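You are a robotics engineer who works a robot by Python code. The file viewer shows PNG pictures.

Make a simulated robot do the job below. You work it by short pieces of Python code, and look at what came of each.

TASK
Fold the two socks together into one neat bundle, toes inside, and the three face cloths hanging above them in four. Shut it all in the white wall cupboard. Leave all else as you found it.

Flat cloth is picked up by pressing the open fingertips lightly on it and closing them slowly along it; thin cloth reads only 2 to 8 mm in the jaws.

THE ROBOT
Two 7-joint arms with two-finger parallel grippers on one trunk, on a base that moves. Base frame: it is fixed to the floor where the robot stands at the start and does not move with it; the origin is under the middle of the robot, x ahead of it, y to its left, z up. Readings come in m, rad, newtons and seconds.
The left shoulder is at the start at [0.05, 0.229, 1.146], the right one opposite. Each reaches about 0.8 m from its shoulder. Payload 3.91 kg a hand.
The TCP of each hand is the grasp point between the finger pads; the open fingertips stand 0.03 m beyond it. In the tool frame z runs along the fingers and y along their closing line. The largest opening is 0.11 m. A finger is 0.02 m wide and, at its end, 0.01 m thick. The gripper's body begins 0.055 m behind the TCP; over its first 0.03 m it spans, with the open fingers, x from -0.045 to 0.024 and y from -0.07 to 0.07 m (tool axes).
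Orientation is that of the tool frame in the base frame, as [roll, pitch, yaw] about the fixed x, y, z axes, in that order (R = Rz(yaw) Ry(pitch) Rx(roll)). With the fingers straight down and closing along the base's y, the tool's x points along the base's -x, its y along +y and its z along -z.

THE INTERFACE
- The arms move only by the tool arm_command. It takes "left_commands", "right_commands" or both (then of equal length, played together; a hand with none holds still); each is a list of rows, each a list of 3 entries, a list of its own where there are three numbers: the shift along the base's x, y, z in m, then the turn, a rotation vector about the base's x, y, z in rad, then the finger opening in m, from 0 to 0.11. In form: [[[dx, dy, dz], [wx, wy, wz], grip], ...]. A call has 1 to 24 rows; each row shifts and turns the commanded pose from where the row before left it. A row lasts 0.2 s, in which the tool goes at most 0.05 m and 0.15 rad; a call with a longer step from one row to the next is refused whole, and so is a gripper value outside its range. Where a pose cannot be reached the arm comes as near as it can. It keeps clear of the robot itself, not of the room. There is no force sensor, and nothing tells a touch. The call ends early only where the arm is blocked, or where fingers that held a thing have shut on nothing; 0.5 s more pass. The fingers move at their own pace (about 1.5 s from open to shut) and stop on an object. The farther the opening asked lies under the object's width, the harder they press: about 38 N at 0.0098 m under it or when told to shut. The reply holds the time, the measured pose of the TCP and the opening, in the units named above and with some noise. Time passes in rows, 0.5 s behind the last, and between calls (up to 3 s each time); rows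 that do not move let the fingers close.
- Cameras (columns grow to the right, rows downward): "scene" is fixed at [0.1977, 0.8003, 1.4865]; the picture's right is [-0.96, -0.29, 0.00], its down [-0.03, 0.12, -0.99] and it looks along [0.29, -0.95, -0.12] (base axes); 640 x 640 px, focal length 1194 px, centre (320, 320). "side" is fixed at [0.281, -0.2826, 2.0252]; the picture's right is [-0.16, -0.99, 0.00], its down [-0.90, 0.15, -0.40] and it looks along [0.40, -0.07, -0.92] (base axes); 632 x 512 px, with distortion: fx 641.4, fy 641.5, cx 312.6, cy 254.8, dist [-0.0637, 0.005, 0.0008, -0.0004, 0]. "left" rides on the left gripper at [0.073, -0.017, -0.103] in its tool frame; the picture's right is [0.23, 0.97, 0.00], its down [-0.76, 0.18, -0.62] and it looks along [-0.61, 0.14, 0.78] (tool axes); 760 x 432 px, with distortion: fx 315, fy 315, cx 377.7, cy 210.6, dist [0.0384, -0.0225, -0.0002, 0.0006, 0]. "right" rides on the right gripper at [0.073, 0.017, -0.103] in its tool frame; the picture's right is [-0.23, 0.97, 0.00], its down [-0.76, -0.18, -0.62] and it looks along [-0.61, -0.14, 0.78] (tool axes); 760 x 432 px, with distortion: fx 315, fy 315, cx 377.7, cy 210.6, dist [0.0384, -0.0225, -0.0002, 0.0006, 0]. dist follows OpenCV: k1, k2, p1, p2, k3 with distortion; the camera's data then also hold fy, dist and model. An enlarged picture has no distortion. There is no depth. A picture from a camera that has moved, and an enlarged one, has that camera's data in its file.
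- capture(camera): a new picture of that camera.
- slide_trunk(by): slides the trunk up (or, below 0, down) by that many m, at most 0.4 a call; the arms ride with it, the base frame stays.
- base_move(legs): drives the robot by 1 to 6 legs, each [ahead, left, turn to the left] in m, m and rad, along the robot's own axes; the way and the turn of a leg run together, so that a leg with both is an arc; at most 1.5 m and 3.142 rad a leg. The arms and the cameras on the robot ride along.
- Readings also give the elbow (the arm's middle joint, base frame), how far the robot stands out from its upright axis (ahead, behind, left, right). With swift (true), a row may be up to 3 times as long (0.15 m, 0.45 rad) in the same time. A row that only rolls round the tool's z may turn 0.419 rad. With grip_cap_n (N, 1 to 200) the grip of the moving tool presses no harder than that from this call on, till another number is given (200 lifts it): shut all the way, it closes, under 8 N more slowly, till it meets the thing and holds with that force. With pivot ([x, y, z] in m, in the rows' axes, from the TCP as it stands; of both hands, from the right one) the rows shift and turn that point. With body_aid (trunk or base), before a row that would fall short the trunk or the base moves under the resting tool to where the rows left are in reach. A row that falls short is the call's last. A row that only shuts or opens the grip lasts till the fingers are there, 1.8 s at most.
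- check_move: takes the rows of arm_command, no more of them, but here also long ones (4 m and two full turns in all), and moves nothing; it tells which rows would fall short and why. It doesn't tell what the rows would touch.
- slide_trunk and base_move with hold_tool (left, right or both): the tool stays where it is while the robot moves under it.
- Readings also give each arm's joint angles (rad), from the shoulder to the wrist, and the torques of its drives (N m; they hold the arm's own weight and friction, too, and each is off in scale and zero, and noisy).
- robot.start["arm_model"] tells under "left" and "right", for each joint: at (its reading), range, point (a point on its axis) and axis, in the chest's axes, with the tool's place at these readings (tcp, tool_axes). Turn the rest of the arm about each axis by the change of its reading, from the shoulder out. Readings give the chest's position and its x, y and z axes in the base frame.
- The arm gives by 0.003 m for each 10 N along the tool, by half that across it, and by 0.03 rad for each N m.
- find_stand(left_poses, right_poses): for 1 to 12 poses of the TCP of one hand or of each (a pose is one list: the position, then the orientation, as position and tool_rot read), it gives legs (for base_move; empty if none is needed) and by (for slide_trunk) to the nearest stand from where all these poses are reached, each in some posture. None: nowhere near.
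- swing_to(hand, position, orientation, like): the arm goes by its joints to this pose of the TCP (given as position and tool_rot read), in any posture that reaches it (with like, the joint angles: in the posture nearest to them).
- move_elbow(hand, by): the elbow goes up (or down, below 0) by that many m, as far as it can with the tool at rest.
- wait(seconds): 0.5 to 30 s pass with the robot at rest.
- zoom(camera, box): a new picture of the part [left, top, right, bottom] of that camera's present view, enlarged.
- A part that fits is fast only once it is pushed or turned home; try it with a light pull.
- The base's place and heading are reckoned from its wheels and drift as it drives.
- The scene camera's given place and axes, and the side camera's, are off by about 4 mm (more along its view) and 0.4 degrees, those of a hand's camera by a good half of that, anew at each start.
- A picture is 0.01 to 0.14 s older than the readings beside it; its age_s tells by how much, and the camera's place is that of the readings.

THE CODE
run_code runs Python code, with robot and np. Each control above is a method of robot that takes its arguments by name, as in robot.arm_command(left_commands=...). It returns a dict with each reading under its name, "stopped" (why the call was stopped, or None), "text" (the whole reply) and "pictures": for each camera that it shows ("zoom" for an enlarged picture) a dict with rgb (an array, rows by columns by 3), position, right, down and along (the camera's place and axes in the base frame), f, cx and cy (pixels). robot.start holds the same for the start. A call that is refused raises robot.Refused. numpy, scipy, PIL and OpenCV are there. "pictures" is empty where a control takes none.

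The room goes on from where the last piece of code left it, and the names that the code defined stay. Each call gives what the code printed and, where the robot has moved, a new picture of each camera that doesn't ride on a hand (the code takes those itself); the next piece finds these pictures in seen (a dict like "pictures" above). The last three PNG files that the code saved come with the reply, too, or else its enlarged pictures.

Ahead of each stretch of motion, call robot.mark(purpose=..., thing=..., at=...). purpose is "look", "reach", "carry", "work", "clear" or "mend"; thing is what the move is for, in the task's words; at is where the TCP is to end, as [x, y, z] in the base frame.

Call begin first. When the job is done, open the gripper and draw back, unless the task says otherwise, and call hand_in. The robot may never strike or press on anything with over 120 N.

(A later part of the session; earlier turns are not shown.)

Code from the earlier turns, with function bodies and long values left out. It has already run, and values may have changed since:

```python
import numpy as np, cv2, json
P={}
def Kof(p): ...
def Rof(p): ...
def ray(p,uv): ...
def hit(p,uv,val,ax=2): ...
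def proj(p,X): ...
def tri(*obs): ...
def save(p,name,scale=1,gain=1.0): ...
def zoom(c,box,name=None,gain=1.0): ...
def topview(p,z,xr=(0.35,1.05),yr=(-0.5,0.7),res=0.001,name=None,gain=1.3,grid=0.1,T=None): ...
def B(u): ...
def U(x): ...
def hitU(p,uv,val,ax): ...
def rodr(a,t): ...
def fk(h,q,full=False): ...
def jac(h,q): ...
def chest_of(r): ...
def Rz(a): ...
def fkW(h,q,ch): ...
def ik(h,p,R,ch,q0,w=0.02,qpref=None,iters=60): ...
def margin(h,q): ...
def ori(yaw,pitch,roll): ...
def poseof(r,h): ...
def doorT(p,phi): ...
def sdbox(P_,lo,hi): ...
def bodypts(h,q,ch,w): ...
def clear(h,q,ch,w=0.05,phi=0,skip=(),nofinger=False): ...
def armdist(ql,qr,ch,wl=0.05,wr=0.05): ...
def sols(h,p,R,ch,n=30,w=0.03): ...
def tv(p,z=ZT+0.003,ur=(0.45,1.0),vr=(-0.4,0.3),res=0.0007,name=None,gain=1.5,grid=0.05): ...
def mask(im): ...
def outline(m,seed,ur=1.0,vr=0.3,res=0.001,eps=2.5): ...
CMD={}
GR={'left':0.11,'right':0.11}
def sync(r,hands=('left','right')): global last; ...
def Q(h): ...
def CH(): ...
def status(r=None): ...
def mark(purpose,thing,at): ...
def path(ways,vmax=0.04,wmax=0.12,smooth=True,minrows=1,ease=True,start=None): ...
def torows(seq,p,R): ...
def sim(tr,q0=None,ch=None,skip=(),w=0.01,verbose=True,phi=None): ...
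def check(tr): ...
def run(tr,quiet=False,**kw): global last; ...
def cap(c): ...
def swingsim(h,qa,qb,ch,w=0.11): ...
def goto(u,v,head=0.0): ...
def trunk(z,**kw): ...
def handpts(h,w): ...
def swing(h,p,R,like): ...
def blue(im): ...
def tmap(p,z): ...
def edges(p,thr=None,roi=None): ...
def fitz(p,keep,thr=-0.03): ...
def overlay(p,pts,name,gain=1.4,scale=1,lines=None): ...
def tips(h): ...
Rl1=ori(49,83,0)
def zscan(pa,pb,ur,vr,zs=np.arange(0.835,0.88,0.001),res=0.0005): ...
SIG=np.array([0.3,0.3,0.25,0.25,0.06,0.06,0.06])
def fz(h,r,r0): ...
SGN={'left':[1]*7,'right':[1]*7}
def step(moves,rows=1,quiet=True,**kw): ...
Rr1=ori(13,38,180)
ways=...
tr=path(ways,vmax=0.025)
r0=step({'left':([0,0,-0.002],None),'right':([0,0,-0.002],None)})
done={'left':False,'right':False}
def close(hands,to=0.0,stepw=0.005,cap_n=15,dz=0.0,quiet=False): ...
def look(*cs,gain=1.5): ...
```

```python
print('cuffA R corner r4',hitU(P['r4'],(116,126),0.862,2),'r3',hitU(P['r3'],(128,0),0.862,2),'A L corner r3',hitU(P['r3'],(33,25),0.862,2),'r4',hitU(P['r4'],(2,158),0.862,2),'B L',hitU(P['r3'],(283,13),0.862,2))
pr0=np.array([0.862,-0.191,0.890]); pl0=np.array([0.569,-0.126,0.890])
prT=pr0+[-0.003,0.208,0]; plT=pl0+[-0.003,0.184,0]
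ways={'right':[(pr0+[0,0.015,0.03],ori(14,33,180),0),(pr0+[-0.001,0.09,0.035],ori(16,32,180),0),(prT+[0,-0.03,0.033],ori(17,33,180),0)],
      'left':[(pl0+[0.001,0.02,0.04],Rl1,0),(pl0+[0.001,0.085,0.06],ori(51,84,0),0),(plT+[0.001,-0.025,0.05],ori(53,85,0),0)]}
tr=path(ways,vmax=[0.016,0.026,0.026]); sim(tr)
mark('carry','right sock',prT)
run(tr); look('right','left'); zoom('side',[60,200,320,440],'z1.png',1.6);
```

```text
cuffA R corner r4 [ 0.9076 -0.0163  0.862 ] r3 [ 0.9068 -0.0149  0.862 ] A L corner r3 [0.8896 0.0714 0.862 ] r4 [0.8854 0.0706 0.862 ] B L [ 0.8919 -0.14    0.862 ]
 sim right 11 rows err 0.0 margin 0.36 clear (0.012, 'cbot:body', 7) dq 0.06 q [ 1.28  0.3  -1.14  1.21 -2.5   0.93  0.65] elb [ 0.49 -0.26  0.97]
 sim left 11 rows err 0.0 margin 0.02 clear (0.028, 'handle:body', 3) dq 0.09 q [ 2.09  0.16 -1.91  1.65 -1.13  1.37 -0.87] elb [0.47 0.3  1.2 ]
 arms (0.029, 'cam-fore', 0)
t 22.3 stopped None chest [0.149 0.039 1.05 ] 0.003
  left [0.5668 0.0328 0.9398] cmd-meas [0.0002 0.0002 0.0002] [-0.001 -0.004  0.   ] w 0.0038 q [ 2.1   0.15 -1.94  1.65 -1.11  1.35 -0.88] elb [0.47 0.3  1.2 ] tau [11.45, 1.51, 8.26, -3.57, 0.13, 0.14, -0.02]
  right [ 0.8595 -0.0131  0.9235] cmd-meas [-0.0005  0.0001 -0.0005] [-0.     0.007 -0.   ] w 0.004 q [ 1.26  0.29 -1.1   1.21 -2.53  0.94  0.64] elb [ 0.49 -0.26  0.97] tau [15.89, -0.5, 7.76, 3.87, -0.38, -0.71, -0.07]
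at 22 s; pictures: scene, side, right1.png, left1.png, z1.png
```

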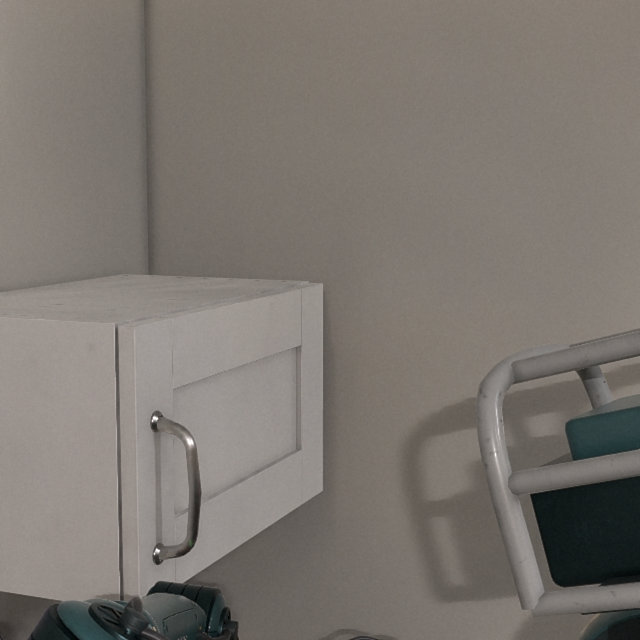

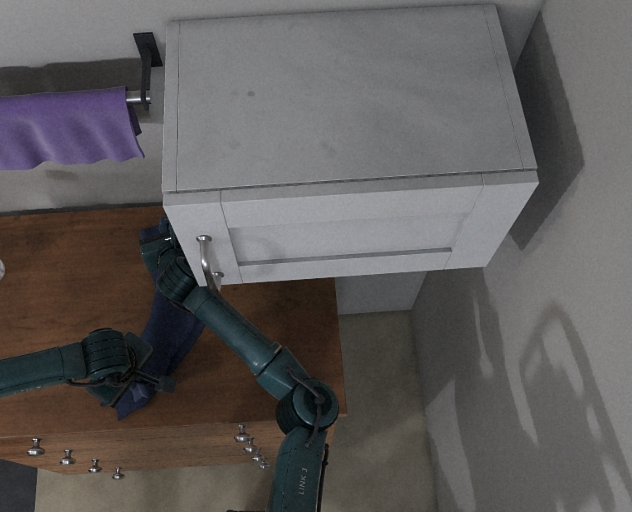

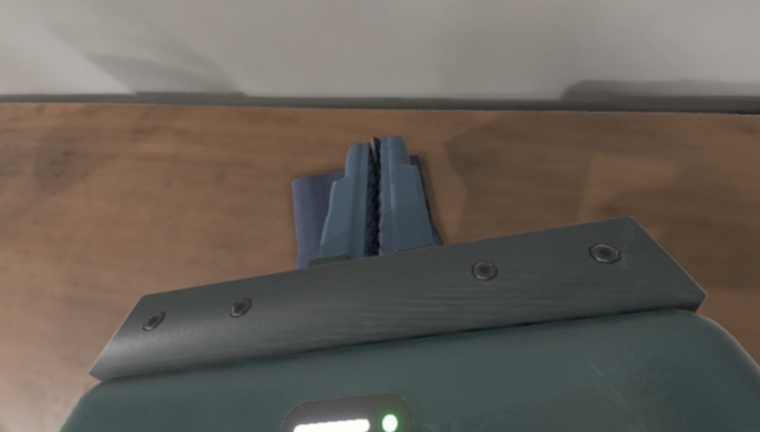

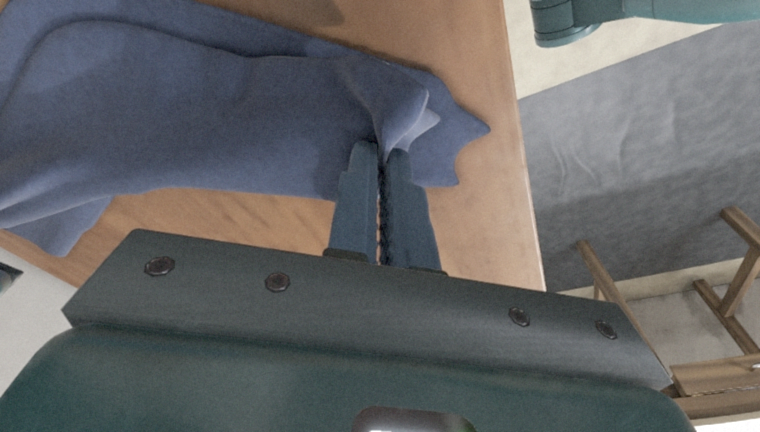

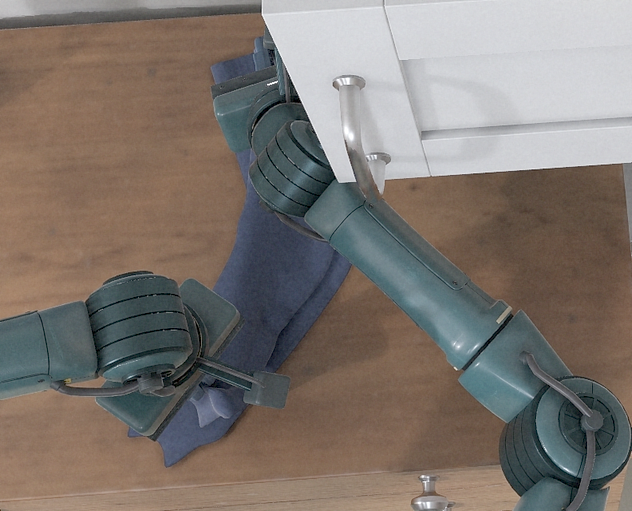

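```python
ways={'right':[([0.858,-0.012,0.918],ori(17,35,180),0)],
      'left':[([0.586,0.018,0.930],ori(53,85,0),0)]}
tr=path(ways,vmax=0.012); run(tr,quiet=True); look('left'); z=zoom('side',[60,200,320,440],'z1.png',1.6); tv(z,z=0.855,ur=(0.48,0.96),vr=(-0.2,0.2),res=0.0005,name='t1.png');
```

```text
at 24 s; pictures: scene, side, left1.png, z1.png, t1.png
```

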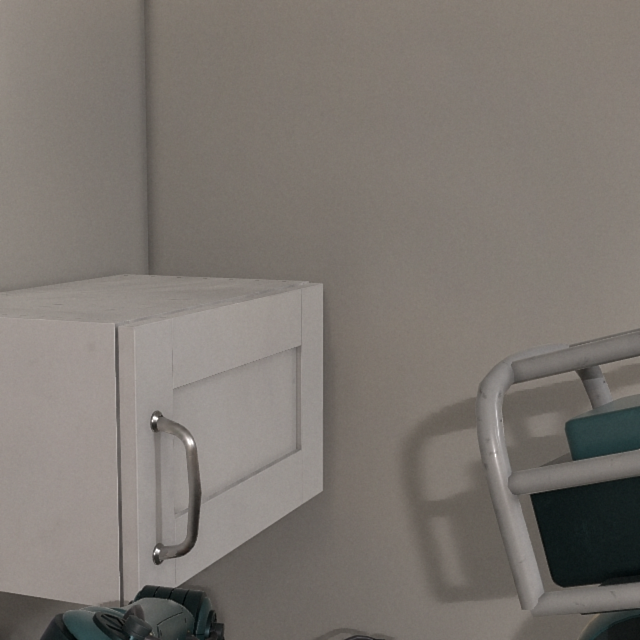

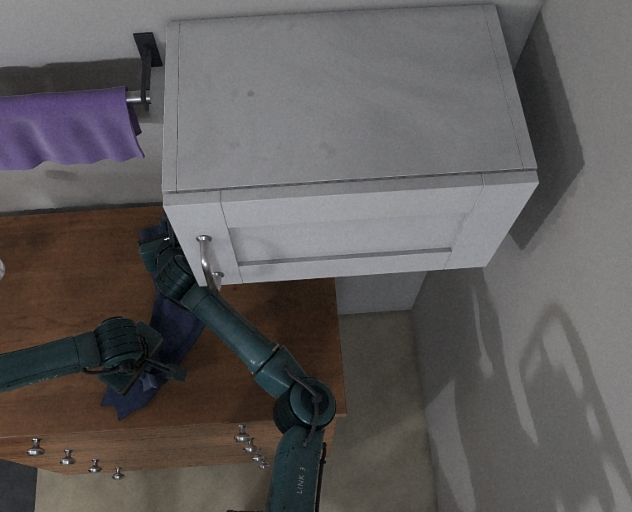

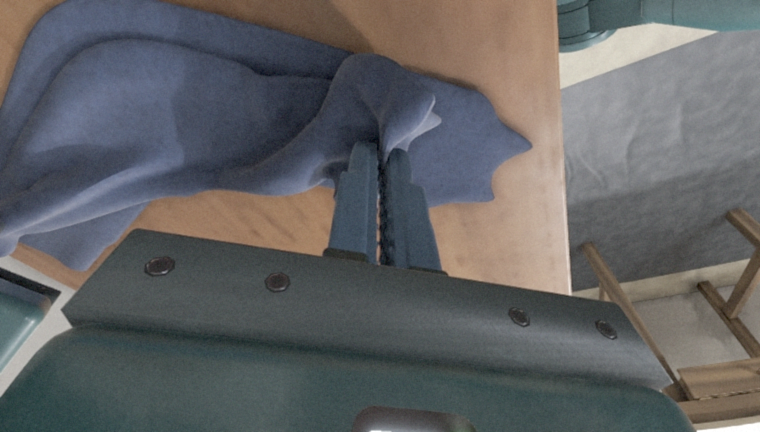

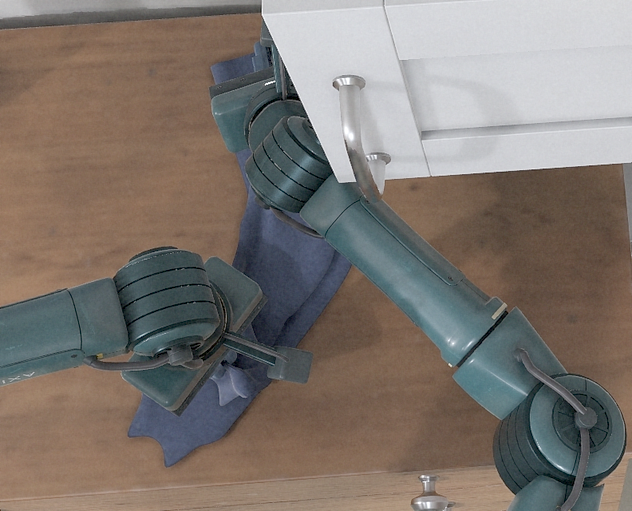

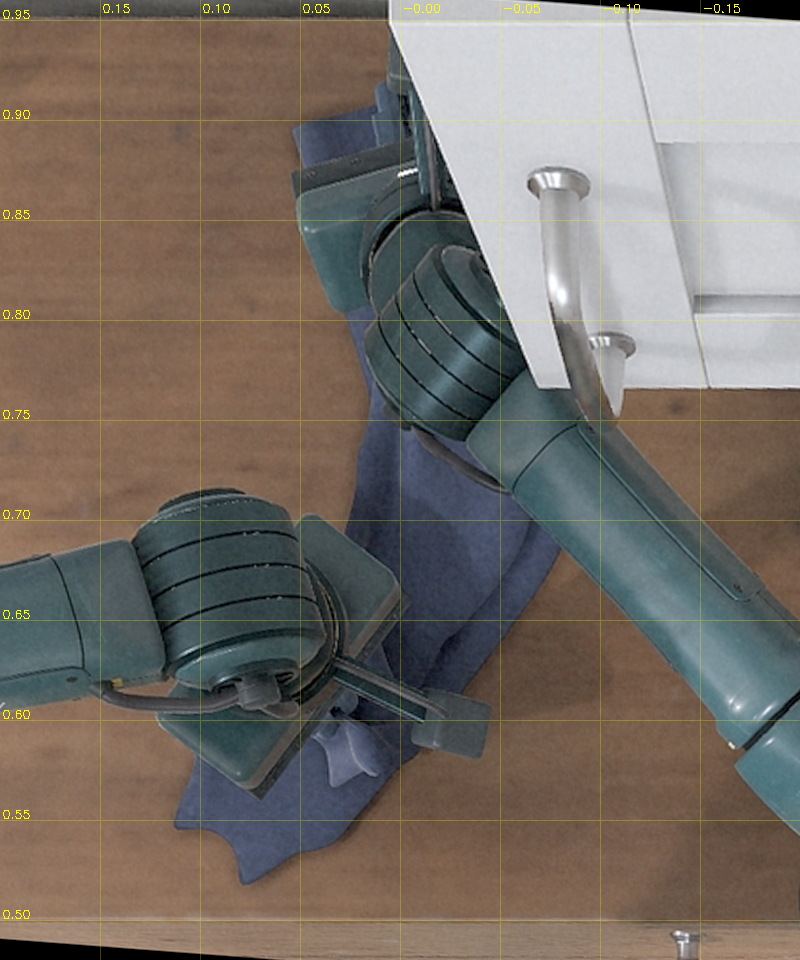

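```python
ways={'right':[([0.858,0.012,0.904],ori(16,38,180),0),([0.859,0.019,0.894],ori(16,38,180),0)],
      'left':[([0.582,0.04,0.908],ori(52,86,0),0),([0.581,0.047,0.894],ori(52,87,0),0)]}
tr=path(ways,vmax=0.012); run(tr); look('right','left')
```

```text
t 25.1 stopped None chest [0.149 0.039 1.05 ] 0.003
  left [0.5806 0.0467 0.8937] cmd-meas [0.0004 0.0003 0.0003] [-0.     0.002  0.003] w 0.0038 q [ 2.02  0.18 -2.01  1.66 -1.18  1.25 -0.93] elb [0.48 0.31 1.18] tau [11.07, 0.61, 7.9, -3.01, 0.02, 0.05, -0.01]
  right [0.8596 0.0192 0.8958] cmd-meas [-0.0006 -0.0002 -0.0018] [0.002 0.002 0.   ] w 0.004 q [ 1.27  0.17 -1.13  1.08 -2.52  0.98  0.64] elb [ 0.5  -0.22  0.97] tau [14.35, -0.9, 5.78, 3.93, -0.18, -0.43, 0.02]
at 25 s; pictures: scene, side, right1.png, left1.png
```

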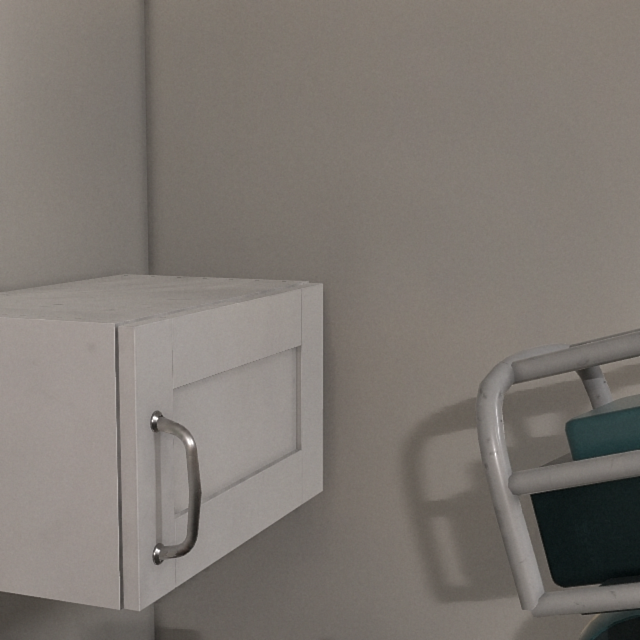

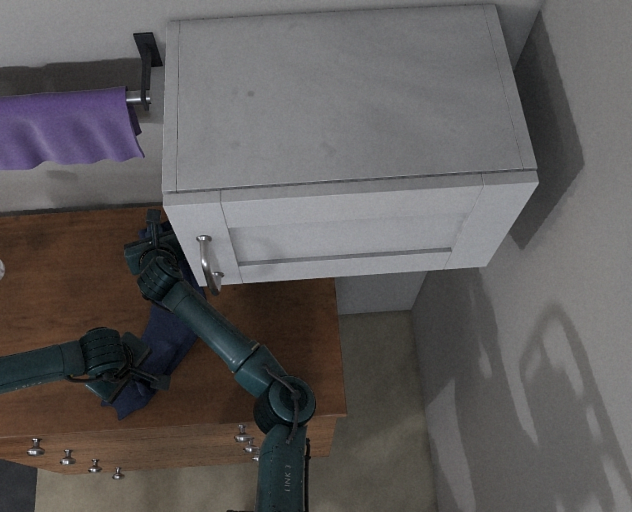

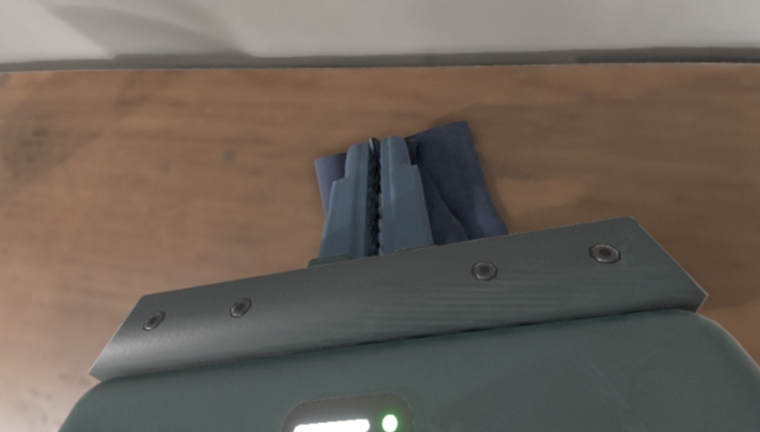

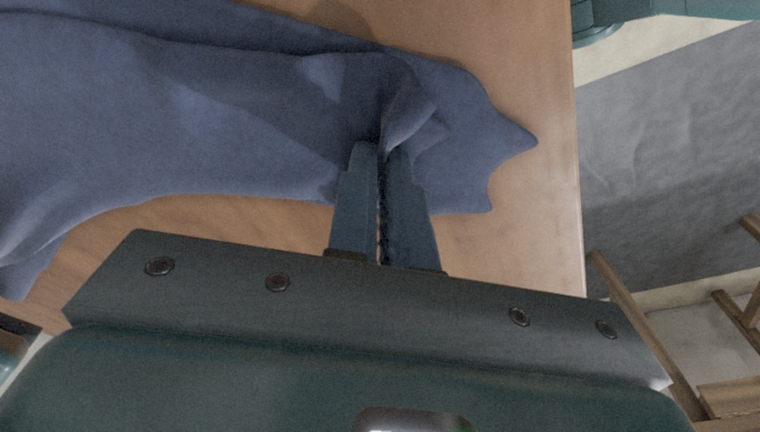

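```python
mark('work','two socks',[0.86,0.012,0.894])
n=8; tr={'left':[],'right':[]}
pl=CMD['left'][0]+[0,0,-0.002]; pr=CMD['right'][0].copy()
tr['left'].append((pl,CMD['left'][1],0.0)); tr['right'].append((pr,CMD['right'][1],0.0))
for i in range(n):
    g=0.014+(0.05-0.014)*i/(n-1); s=(g-0.004)/0.046
    tr['left'].append((pl+s*np.array([-0.0174-0.003,0.015-0.004,0]),CMD['left'][1],g))
    tr['right'].append((pr+s*np.array([0.002,-0.007,0]),CMD['right'][1],g))
run(tr); look('right','left'); z=zoom('side',[60,200,320,440],'z1.png',1.6)
```

```text
t 27.1 stopped None chest [0.149 0.039 1.05 ] 0.003
  left [0.5611 0.0574 0.8918] cmd-meas [-0.0005  0.0006  0.0002] [0.004 0.004 0.001] w 0.05 q [ 2.05  0.23 -2.01  1.77 -1.19  1.23 -0.87] elb [0.47 0.32 1.18] tau [10.78, 0.81, 7.57, -1.96, 0.21, 0.03, 0.06]
  right [0.8618 0.0125 0.8943] cmd-meas [-0.0008 -0.0005 -0.0003] [0.002 0.004 0.002] w 0.0499 q [ 1.27  0.18 -1.13  1.08 -2.52  0.97  0.63] elb [ 0.5  -0.23  0.97] tau [16.54, -1.18, 7.13, 3.62, -0.34, -0.62, -0.04]
at 27 s; pictures: scene, side, right1.png, left1.png, z1.png
```

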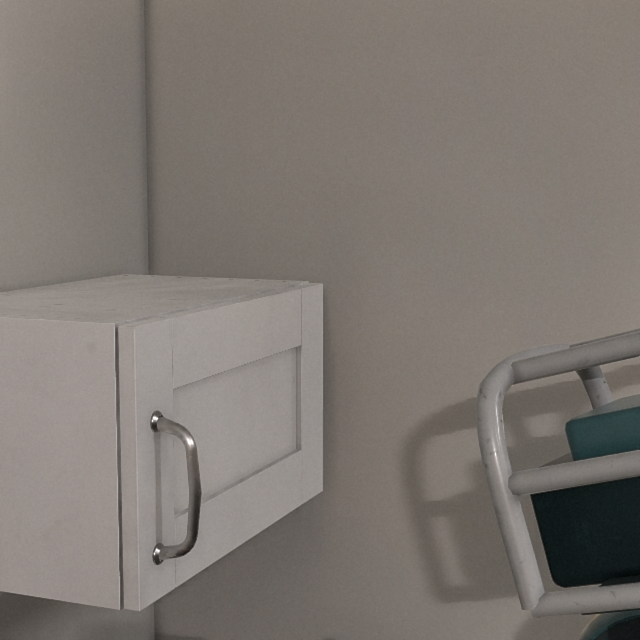

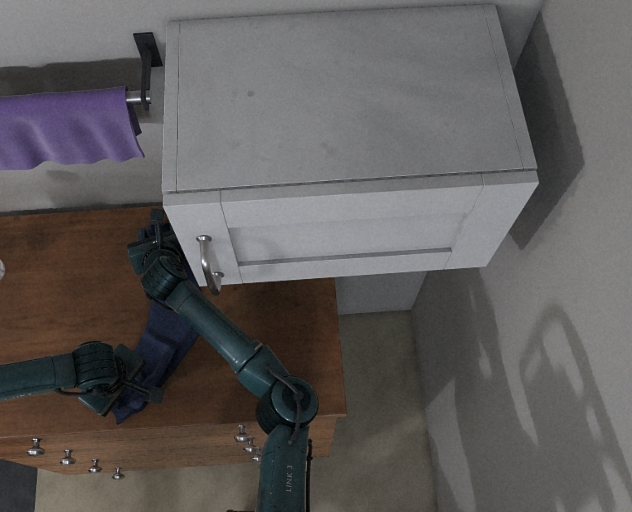

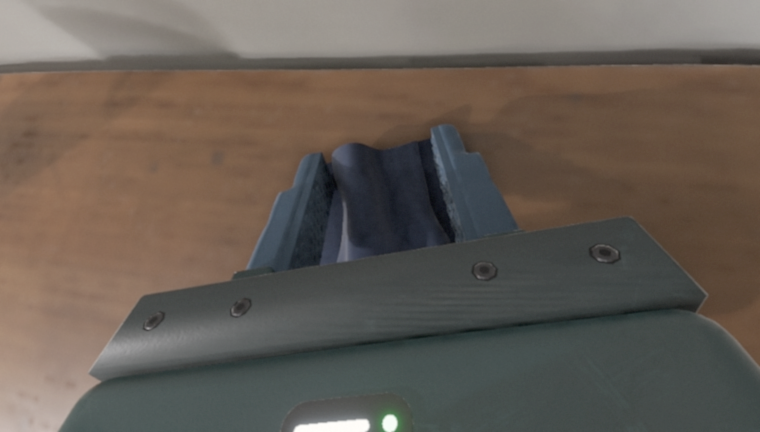

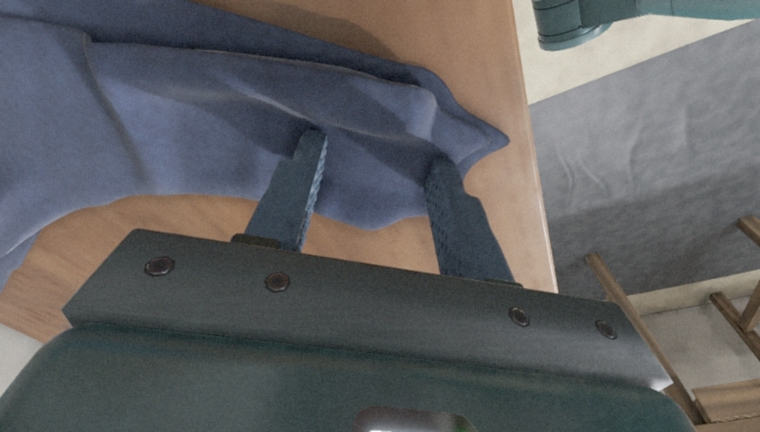

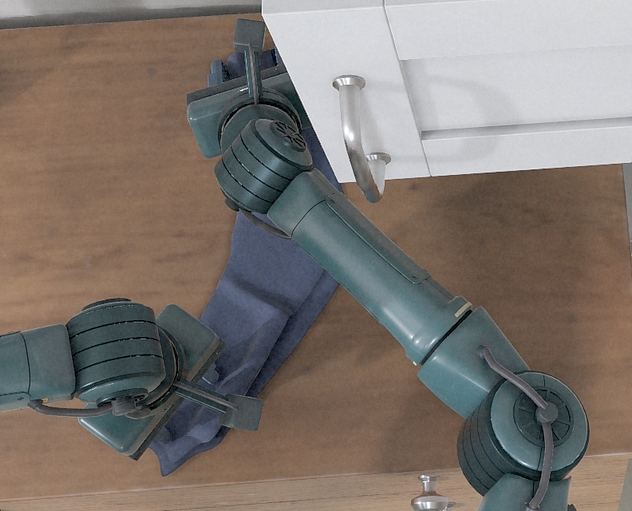

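```python
mark('clear','two socks',[0.64,-0.24,0.93])
pl=CMD['left'][0].copy(); Rl2=CMD['left'][1]
ways={'right':[([0.852,0.008,0.915],ori(16,36,180),0.05),([0.78,-0.10,0.918],ori(18,36,180),0.05),([0.69,-0.21,0.92],ori(22,38,180),0.05)],
      'left':[(pl+[0,0,-0.001],None,None),(pl+[0,0,-0.003],None,None),(pl+[0,0,-0.004],None,None)]}
tr=path(ways,vmax=[0.02,0.04,0.04]); sim(tr); run(tr)
z=zoom('side',[60,200,320,440],'z1.png',1.6); look('right'); tv(z,z=0.855,ur=(0.48,0.96),vr=(-0.2,0.2),res=0.0005,name='t1.png');
```

```text
sim right 9 rows err 0.0 margin 0.34 clear (0.013, 'door:body', 3) dq 0.17 q [ 1.04  1.14 -0.99  2.01 -2.13  0.93  0.52] elb [ 0.33 -0.46  0.99]
 sim left 9 rows err 0.0 margin 0.56 clear (0.097, 'dresser:body', 6) dq 0.01 q [ 2.02  0.24 -1.99  1.77 -1.21  1.24 -0.86] elb [0.48 0.32 1.18]
 arms (0.057, 'body-fore', 0)
t 29.3 stopped None chest [0.149 0.039 1.05 ] 0.003
  left [0.5611 0.0577 0.8913] cmd-meas [-0.0005  0.0003 -0.0033] [0.004 0.005 0.001] w 0.05 q [ 2.05  0.23 -2.01  1.77 -1.19  1.23 -0.87] elb [0.47 0.32 1.18] tau [8.61, 0.33, 5.61, -1.82, 0.18, -0.01, -0.03]
  right [ 0.6895 -0.2092  0.9199] cmd-meas [ 0.0005 -0.0008  0.0001] [0.002 0.004 0.   ] w 0.0499 q [ 1.03  1.14 -0.97  2.02 -2.14  0.93  0.52] elb [ 0.33 -0.46  0.98] tau [10.22, 1.93, 9.06, 1.34, -0.26, -0.55, -0.07]
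at 29 s; pictures: scene, side, z1.png, right1.png, t1.png
```

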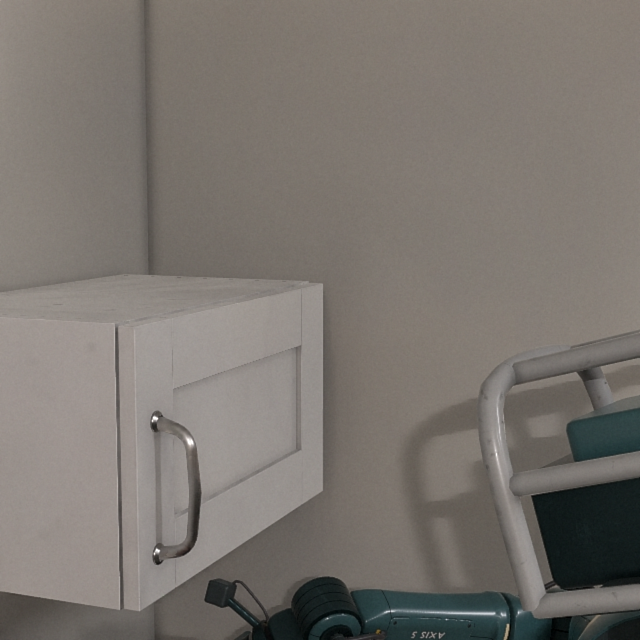

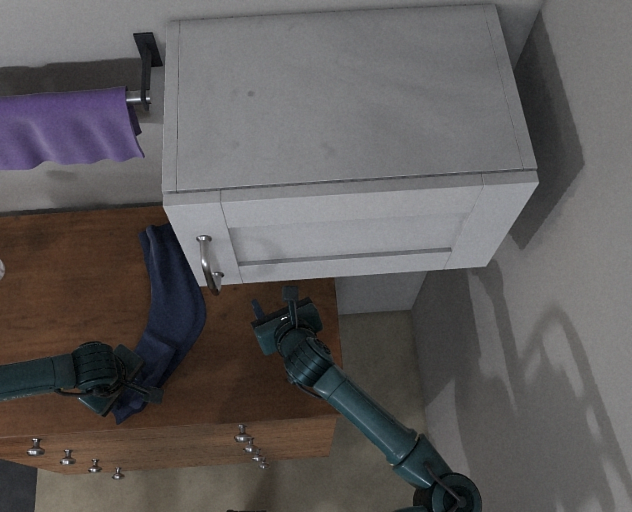

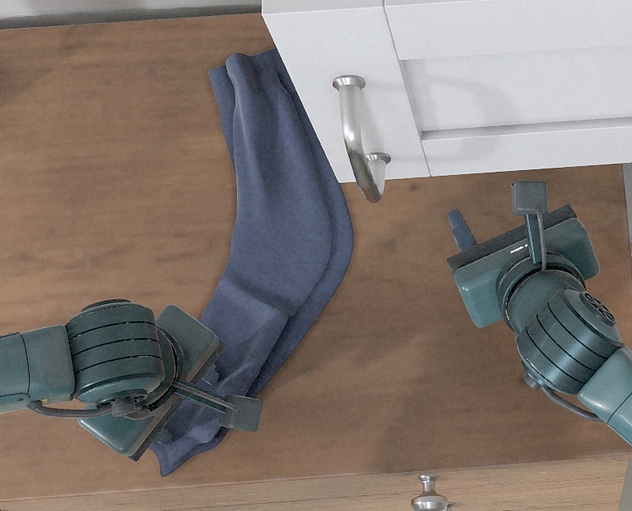

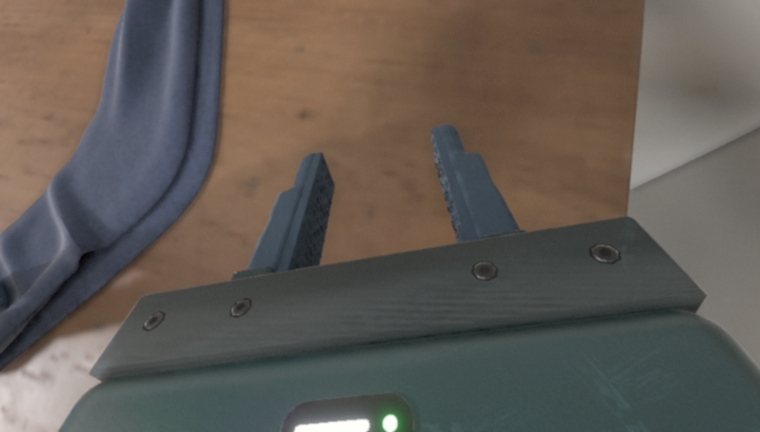

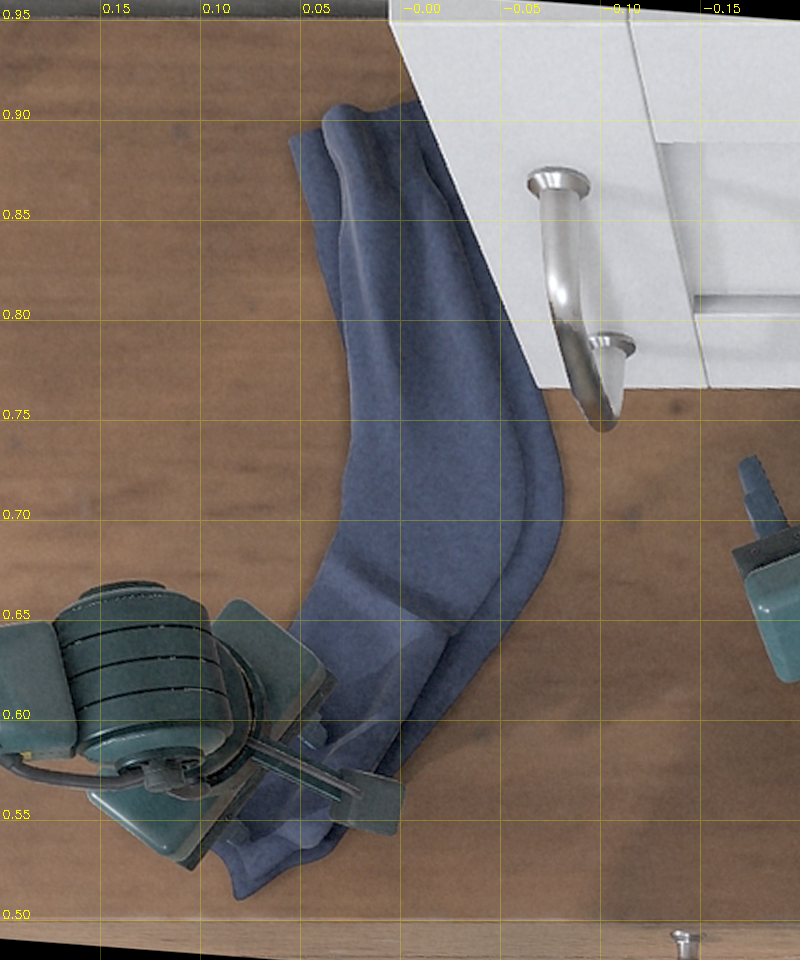

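```python
mark('work','two socks',[0.578,0.043,0.888])
pl=CMD['left'][0].copy(); R_=CMD['left'][1]; seq=[]
for g in [0.045,0.04,0.035,0.03,0.025,0.02,0.015]:
    seq.append((pl+(0.05-g)/2*np.array([0.788,-0.616,0]),R_,g))
seq+= [(pl+0.021*np.array([0.788,-0.616,0]),R_,0.0)]*2
run({'left':seq},grip_cap_n=15); look('left','right'); z=zoom('side',[60,200,320,440],'z1.png',1.6)
```

```text
t 32.0 stopped None chest [0.149 0.039 1.05 ] 0.003
  left [0.5773 0.0445 0.8913] cmd-meas [-0.0002  0.0006 -0.0033] [ 0.004  0.005 -0.001] w 0.0068 q [ 2.02  0.18 -2.    1.67 -1.19  1.25 -0.91] elb [0.48 0.31 1.18] tau [9.1, 0.73, 5.84, -1.43, 0.07, -0.02, 0.08]
  right [ 0.6901 -0.2094  0.9203] cmd-meas [-0.0001 -0.0006 -0.0003] [0.003 0.003 0.   ] w 0.0499 q [ 1.03  1.13 -0.97  2.01 -2.14  0.94  0.52] elb [ 0.33 -0.46  0.98] tau [9.68, 2.22, 9.05, 1.53, -0.32, -0.64, -0.01]
at 32 s; pictures: scene, side, left1.png, right1.png, z1.png
```

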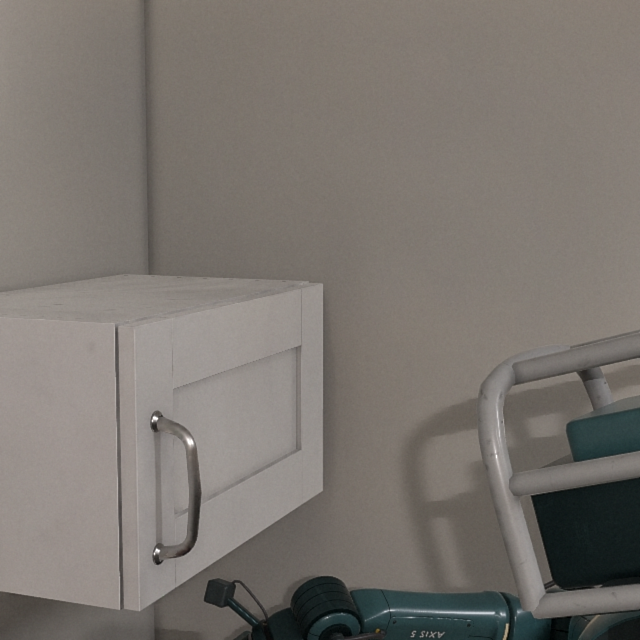

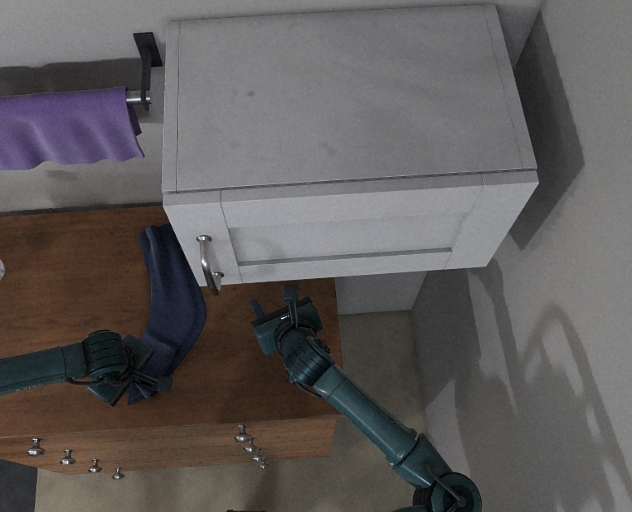

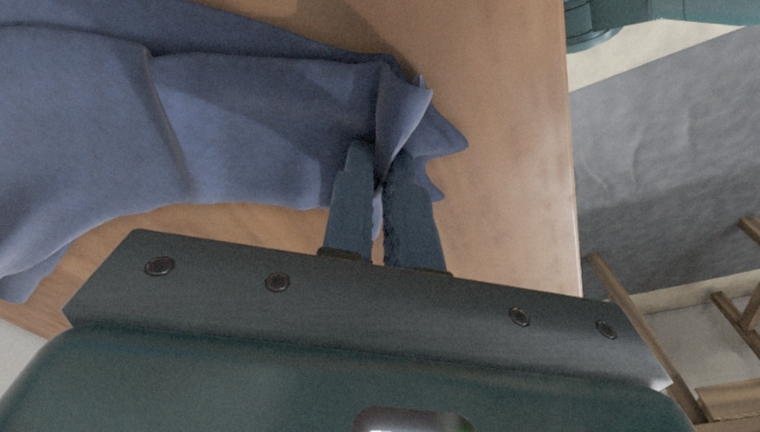

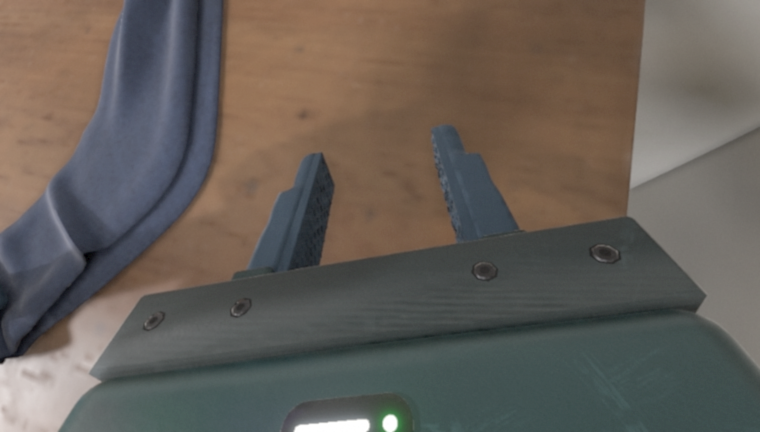

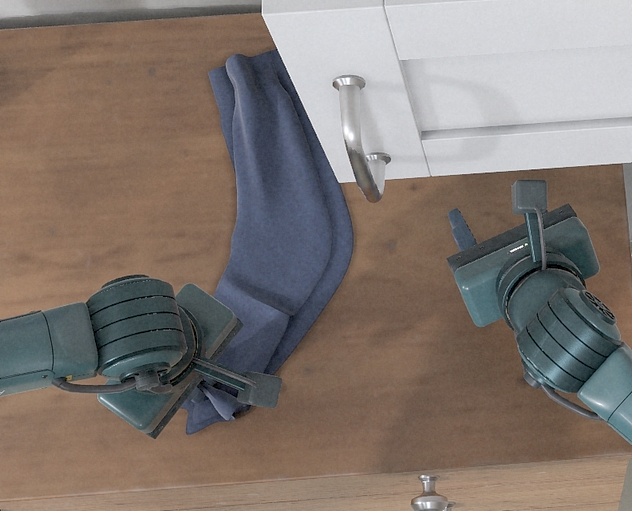

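```python
def tilt(R,d,deg):
    """lean so that the fingers point more along horizontal direction d"""
    d=np.array([d[0],d[1],0.]); d/=np.linalg.norm(d); return rodr(np.cross(d,[0,0,1.]),np.radians(deg))@R
d=(0.93,-0.36)
ways={'left':[([0.606,0.03,0.938],ori(55,88,0),0),([0.652,0.005,0.958],tilt(ori(62,90,0),d,4),0),([0.697,-0.013,0.938],tilt(ori(67,90,0),d,9),0),([0.719,-0.021,0.907],tilt(ori(68,90,0),d,12),0)]}
tr=path(ways,vmax=0.02); sim(tr); check(tr)
mark('work','two socks',[0.719,-0.021,0.907])
run(tr); look('left','right'); z=zoom('side',[60,200,320,440],'z1.png',1.6)
```

```text
sim left 12 rows err 0.0 margin 0.32 clear (0.019, 'door:cam', 8) dq 0.09 q [ 1.86 -0.08 -1.97  0.97 -1.21  1.24 -0.97] elb [0.49 0.23 1.13]
 arms (0.073, 'cam-body', 11)
every row is in reach
t 34.8 stopped None chest [0.149 0.039 1.05 ] 0.003
  left [ 0.7188 -0.0211  0.9065] cmd-meas [0.0002 0.0001 0.0005] [ 0.003 -0.001  0.005] w 0.0066 q [ 1.87 -0.08 -1.98  0.97 -1.19  1.23 -0.98] elb [0.49 0.23 1.13] tau [14.17, 1.56, 7.19, -3.26, -0.03, -0.23, 0.11]
  right [ 0.6904 -0.2093  0.9201] cmd-meas [-0.0004 -0.0007 -0.0001] [0.003 0.003 0.   ] w 0.0499 q [ 1.03  1.13 -0.97  2.01 -2.14  0.93  0.52] elb [ 0.33 -0.46  0.99] tau [9.39, 2.11, 9.01, 1.47, -0.34, -0.64, -0.01]
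at 36 s; pictures: scene, side, left1.png, right1.png, z1.png
```

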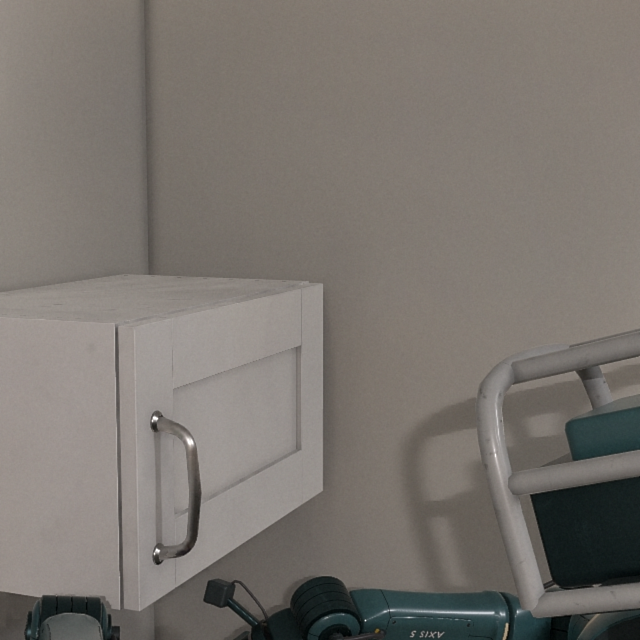

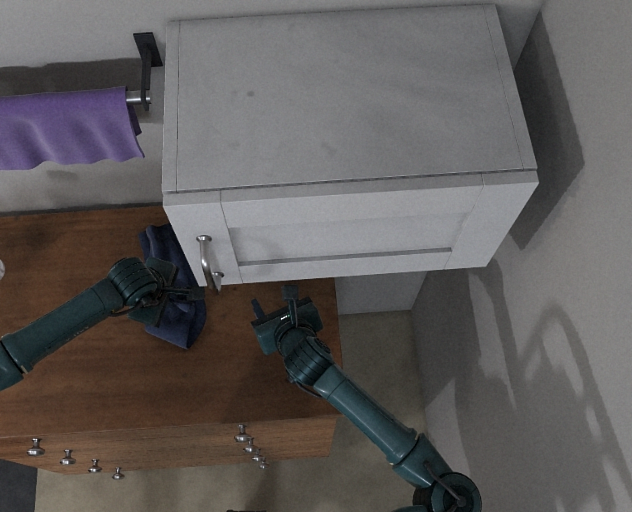

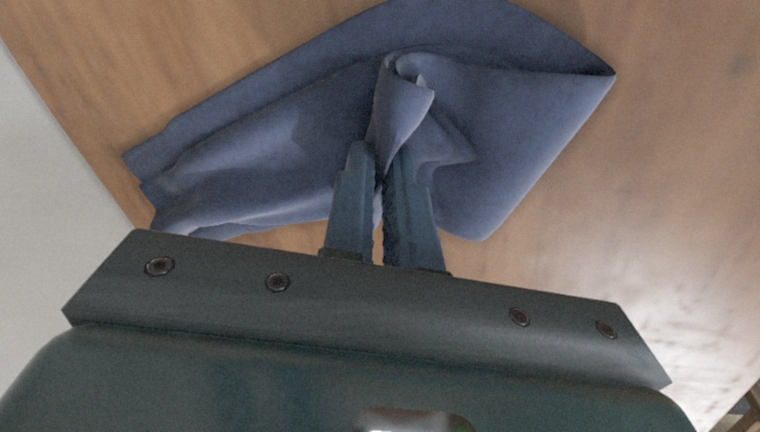

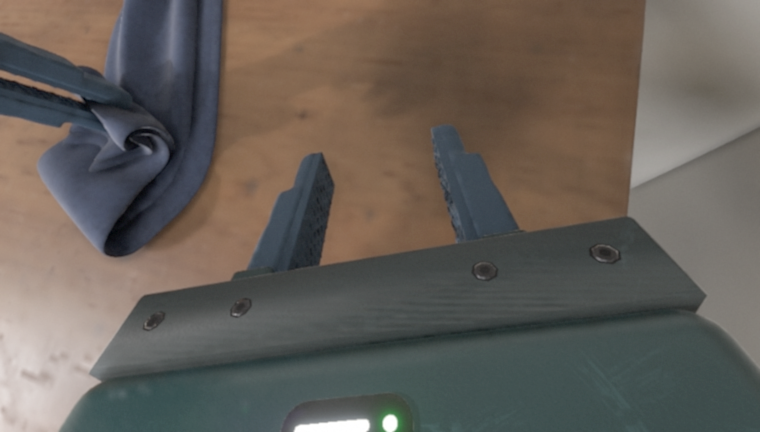

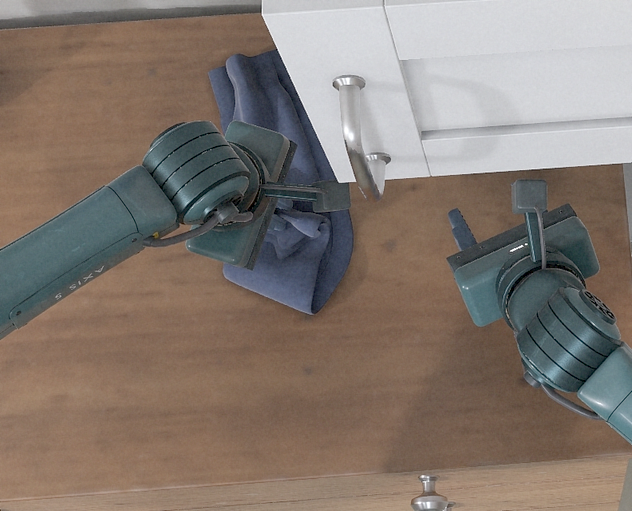

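```python
mark('clear','two socks',[0.62,0.16,0.98])
pl=CMD['left'][0].copy(); R_=CMD['left'][1]
run({'left':[(pl+[0.005,-0.002,0],R_,0.018),(pl+[0.011,-0.004,0.001],R_,0.03),(pl+[0.012,-0.005,0.004],R_,0.034)]},quiet=True)
ways={'left':[(pl+[0.004,0.0,0.035],R_,0.04),([0.67,0.09,0.97],ori(55,85,0),0.05),([0.60,0.19,0.99],ori(40,80,0),0.06)]}
tr=path(ways,vmax=[0.02,0.04,0.04]); sim(tr); run(tr)
look('right'); z=zoom('side',[100,200,260,380],'z1.png',1.7); tv(z,z=0.862,ur=(0.58,0.96),vr=(-0.15,0.15),res=0.0004,name='t1.png',gain=1.8);
```

```text
sim left 9 rows err 0.0 margin 0.28 clear (0.015, 'door:cam', 1) dq 0.17 q [ 2.2   0.59 -1.96  1.81 -1.24  1.49 -1.34] elb [0.42 0.43 1.2 ]
 arms (0.084, 'cam-body', 0)
t 38.9 stopped None chest [0.149 0.039 1.05 ] 0.003
  left [0.5993 0.1901 0.9895] cmd-meas [ 0.0007 -0.0001  0.0005] [0.002 0.003 0.   ] w 0.0586 q [ 2.23  0.58 -1.99  1.81 -1.23  1.46 -1.35] elb [0.42 0.42 1.21] tau [10.73, -1.24, 8.49, -3.52, 0.05, 0.05, 0.06]
  right [ 0.6904 -0.2097  0.9198] cmd-meas [-0.0004 -0.0003  0.0002] [0.003 0.003 0.   ] w 0.0499 q [ 1.03  1.13 -0.97  2.01 -2.14  0.93  0.52] elb [ 0.33 -0.46  0.98] tau [10.12, 1.71, 8.97, 1.76, -0.37, -0.56, 0.07]
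at 39 s; pictures: scene, side, right1.png, z1.png, t1.png
```

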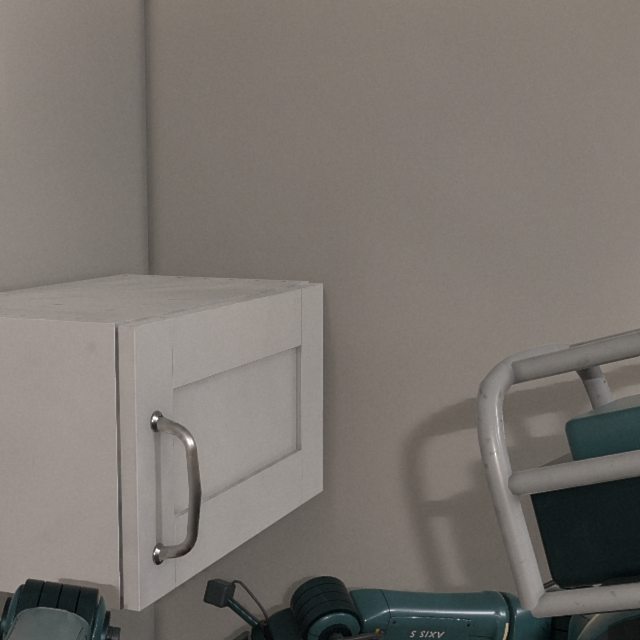

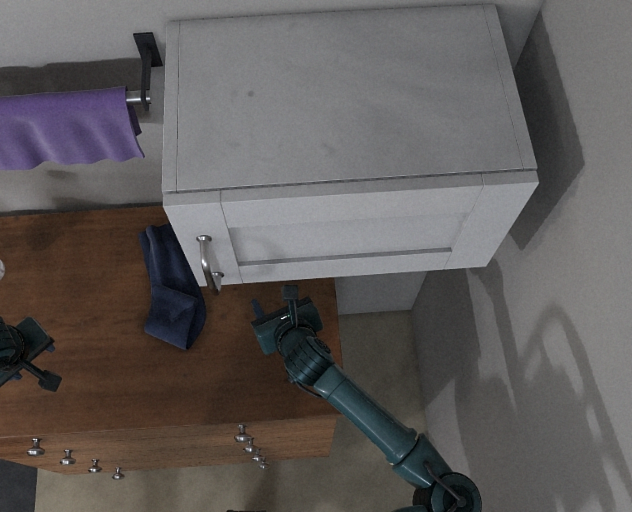

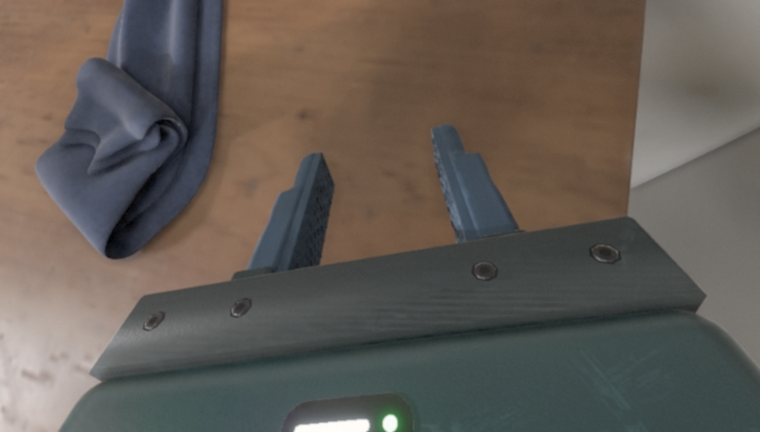

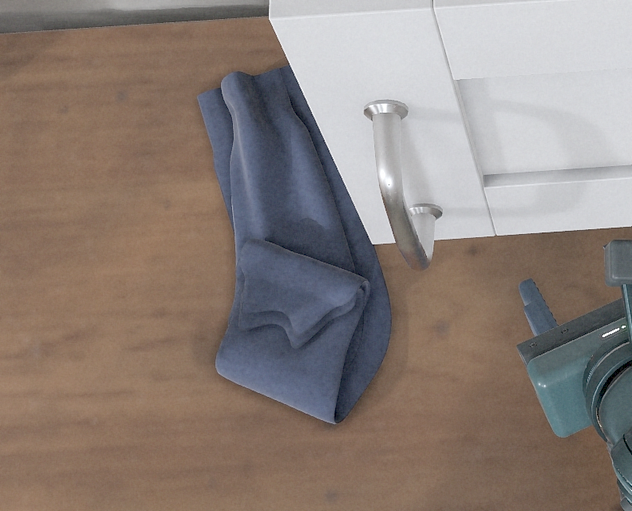

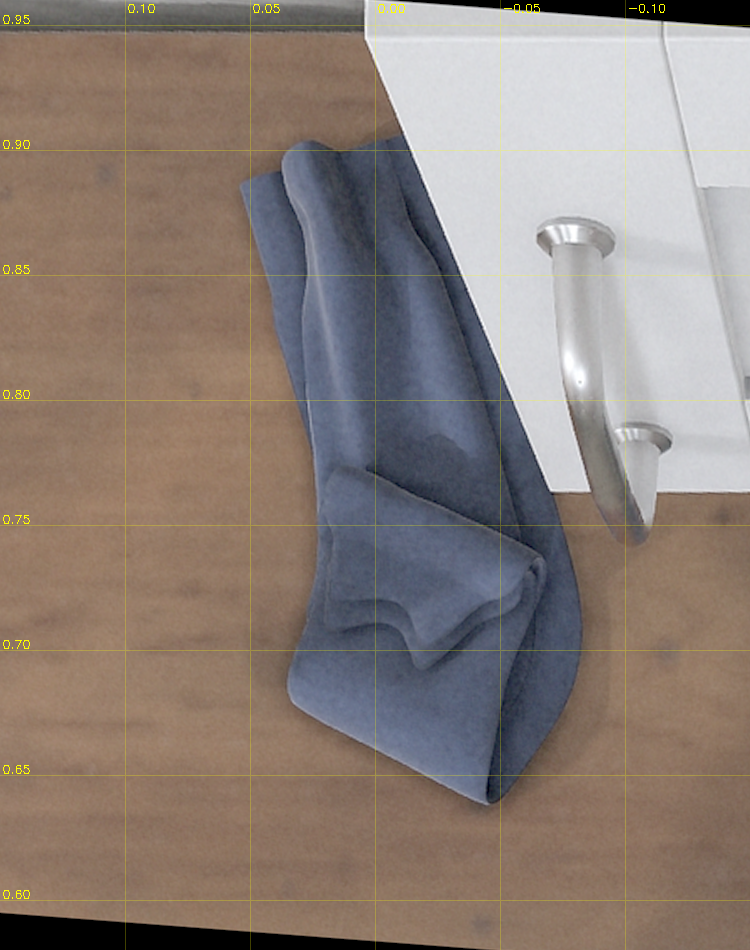

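```python
Rc=ori(15,46,180)
ways={'right':[([0.79,-0.115,0.918],ori(18,37,180),0.045),([0.85,-0.02,0.921],ori(16,40,180),0.045),([0.866,0.016,0.91],Rc,0.045)]}
tr=path(ways,vmax=[0.04,0.035,0.02]); sim(tr)
mark('reach','two socks',[0.866,0.016,0.895])
run(tr); look('right'); tv(P['right_'],z=0.866,ur=(0.78,0.96),vr=(-0.08,0.12),res=0.0003,name='t1.png',gain=1.8,grid=0.02);
```

```text
sim right 10 rows err 0.0 margin 0.45 clear (0.001, 'door:body', 5) dq 0.14 q [ 1.37  0.1  -1.14  0.91 -2.35  1.08  0.53] elb [ 0.51 -0.2   1.  ]
 arms (0.131, 'body-body', 9)
t 41.3 stopped None chest [0.149 0.039 1.05 ] 0.003
  left [0.5996 0.1899 0.9894] cmd-meas [0.0004 0.0001 0.0006] [ 0.     0.002 -0.002] w 0.0586 q [ 2.23  0.58 -1.99  1.81 -1.22  1.47 -1.35] elb [0.42 0.42 1.21] tau [10.56, -0.11, 8.62, -3.44, -0.08, 0.0, -0.01]
  right [0.8663 0.016  0.9105] cmd-meas [-0.0003 -0.     -0.0005] [0.003 0.004 0.005] w 0.0439 q [ 1.37  0.1  -1.13  0.91 -2.36  1.08  0.53] elb [ 0.51 -0.2   1.  ] tau [16.14, -1.49, 5.8, 3.41, -0.39, -0.64, 0.07]
at 41 s; pictures: scene, side, right1.png, t1.png
```

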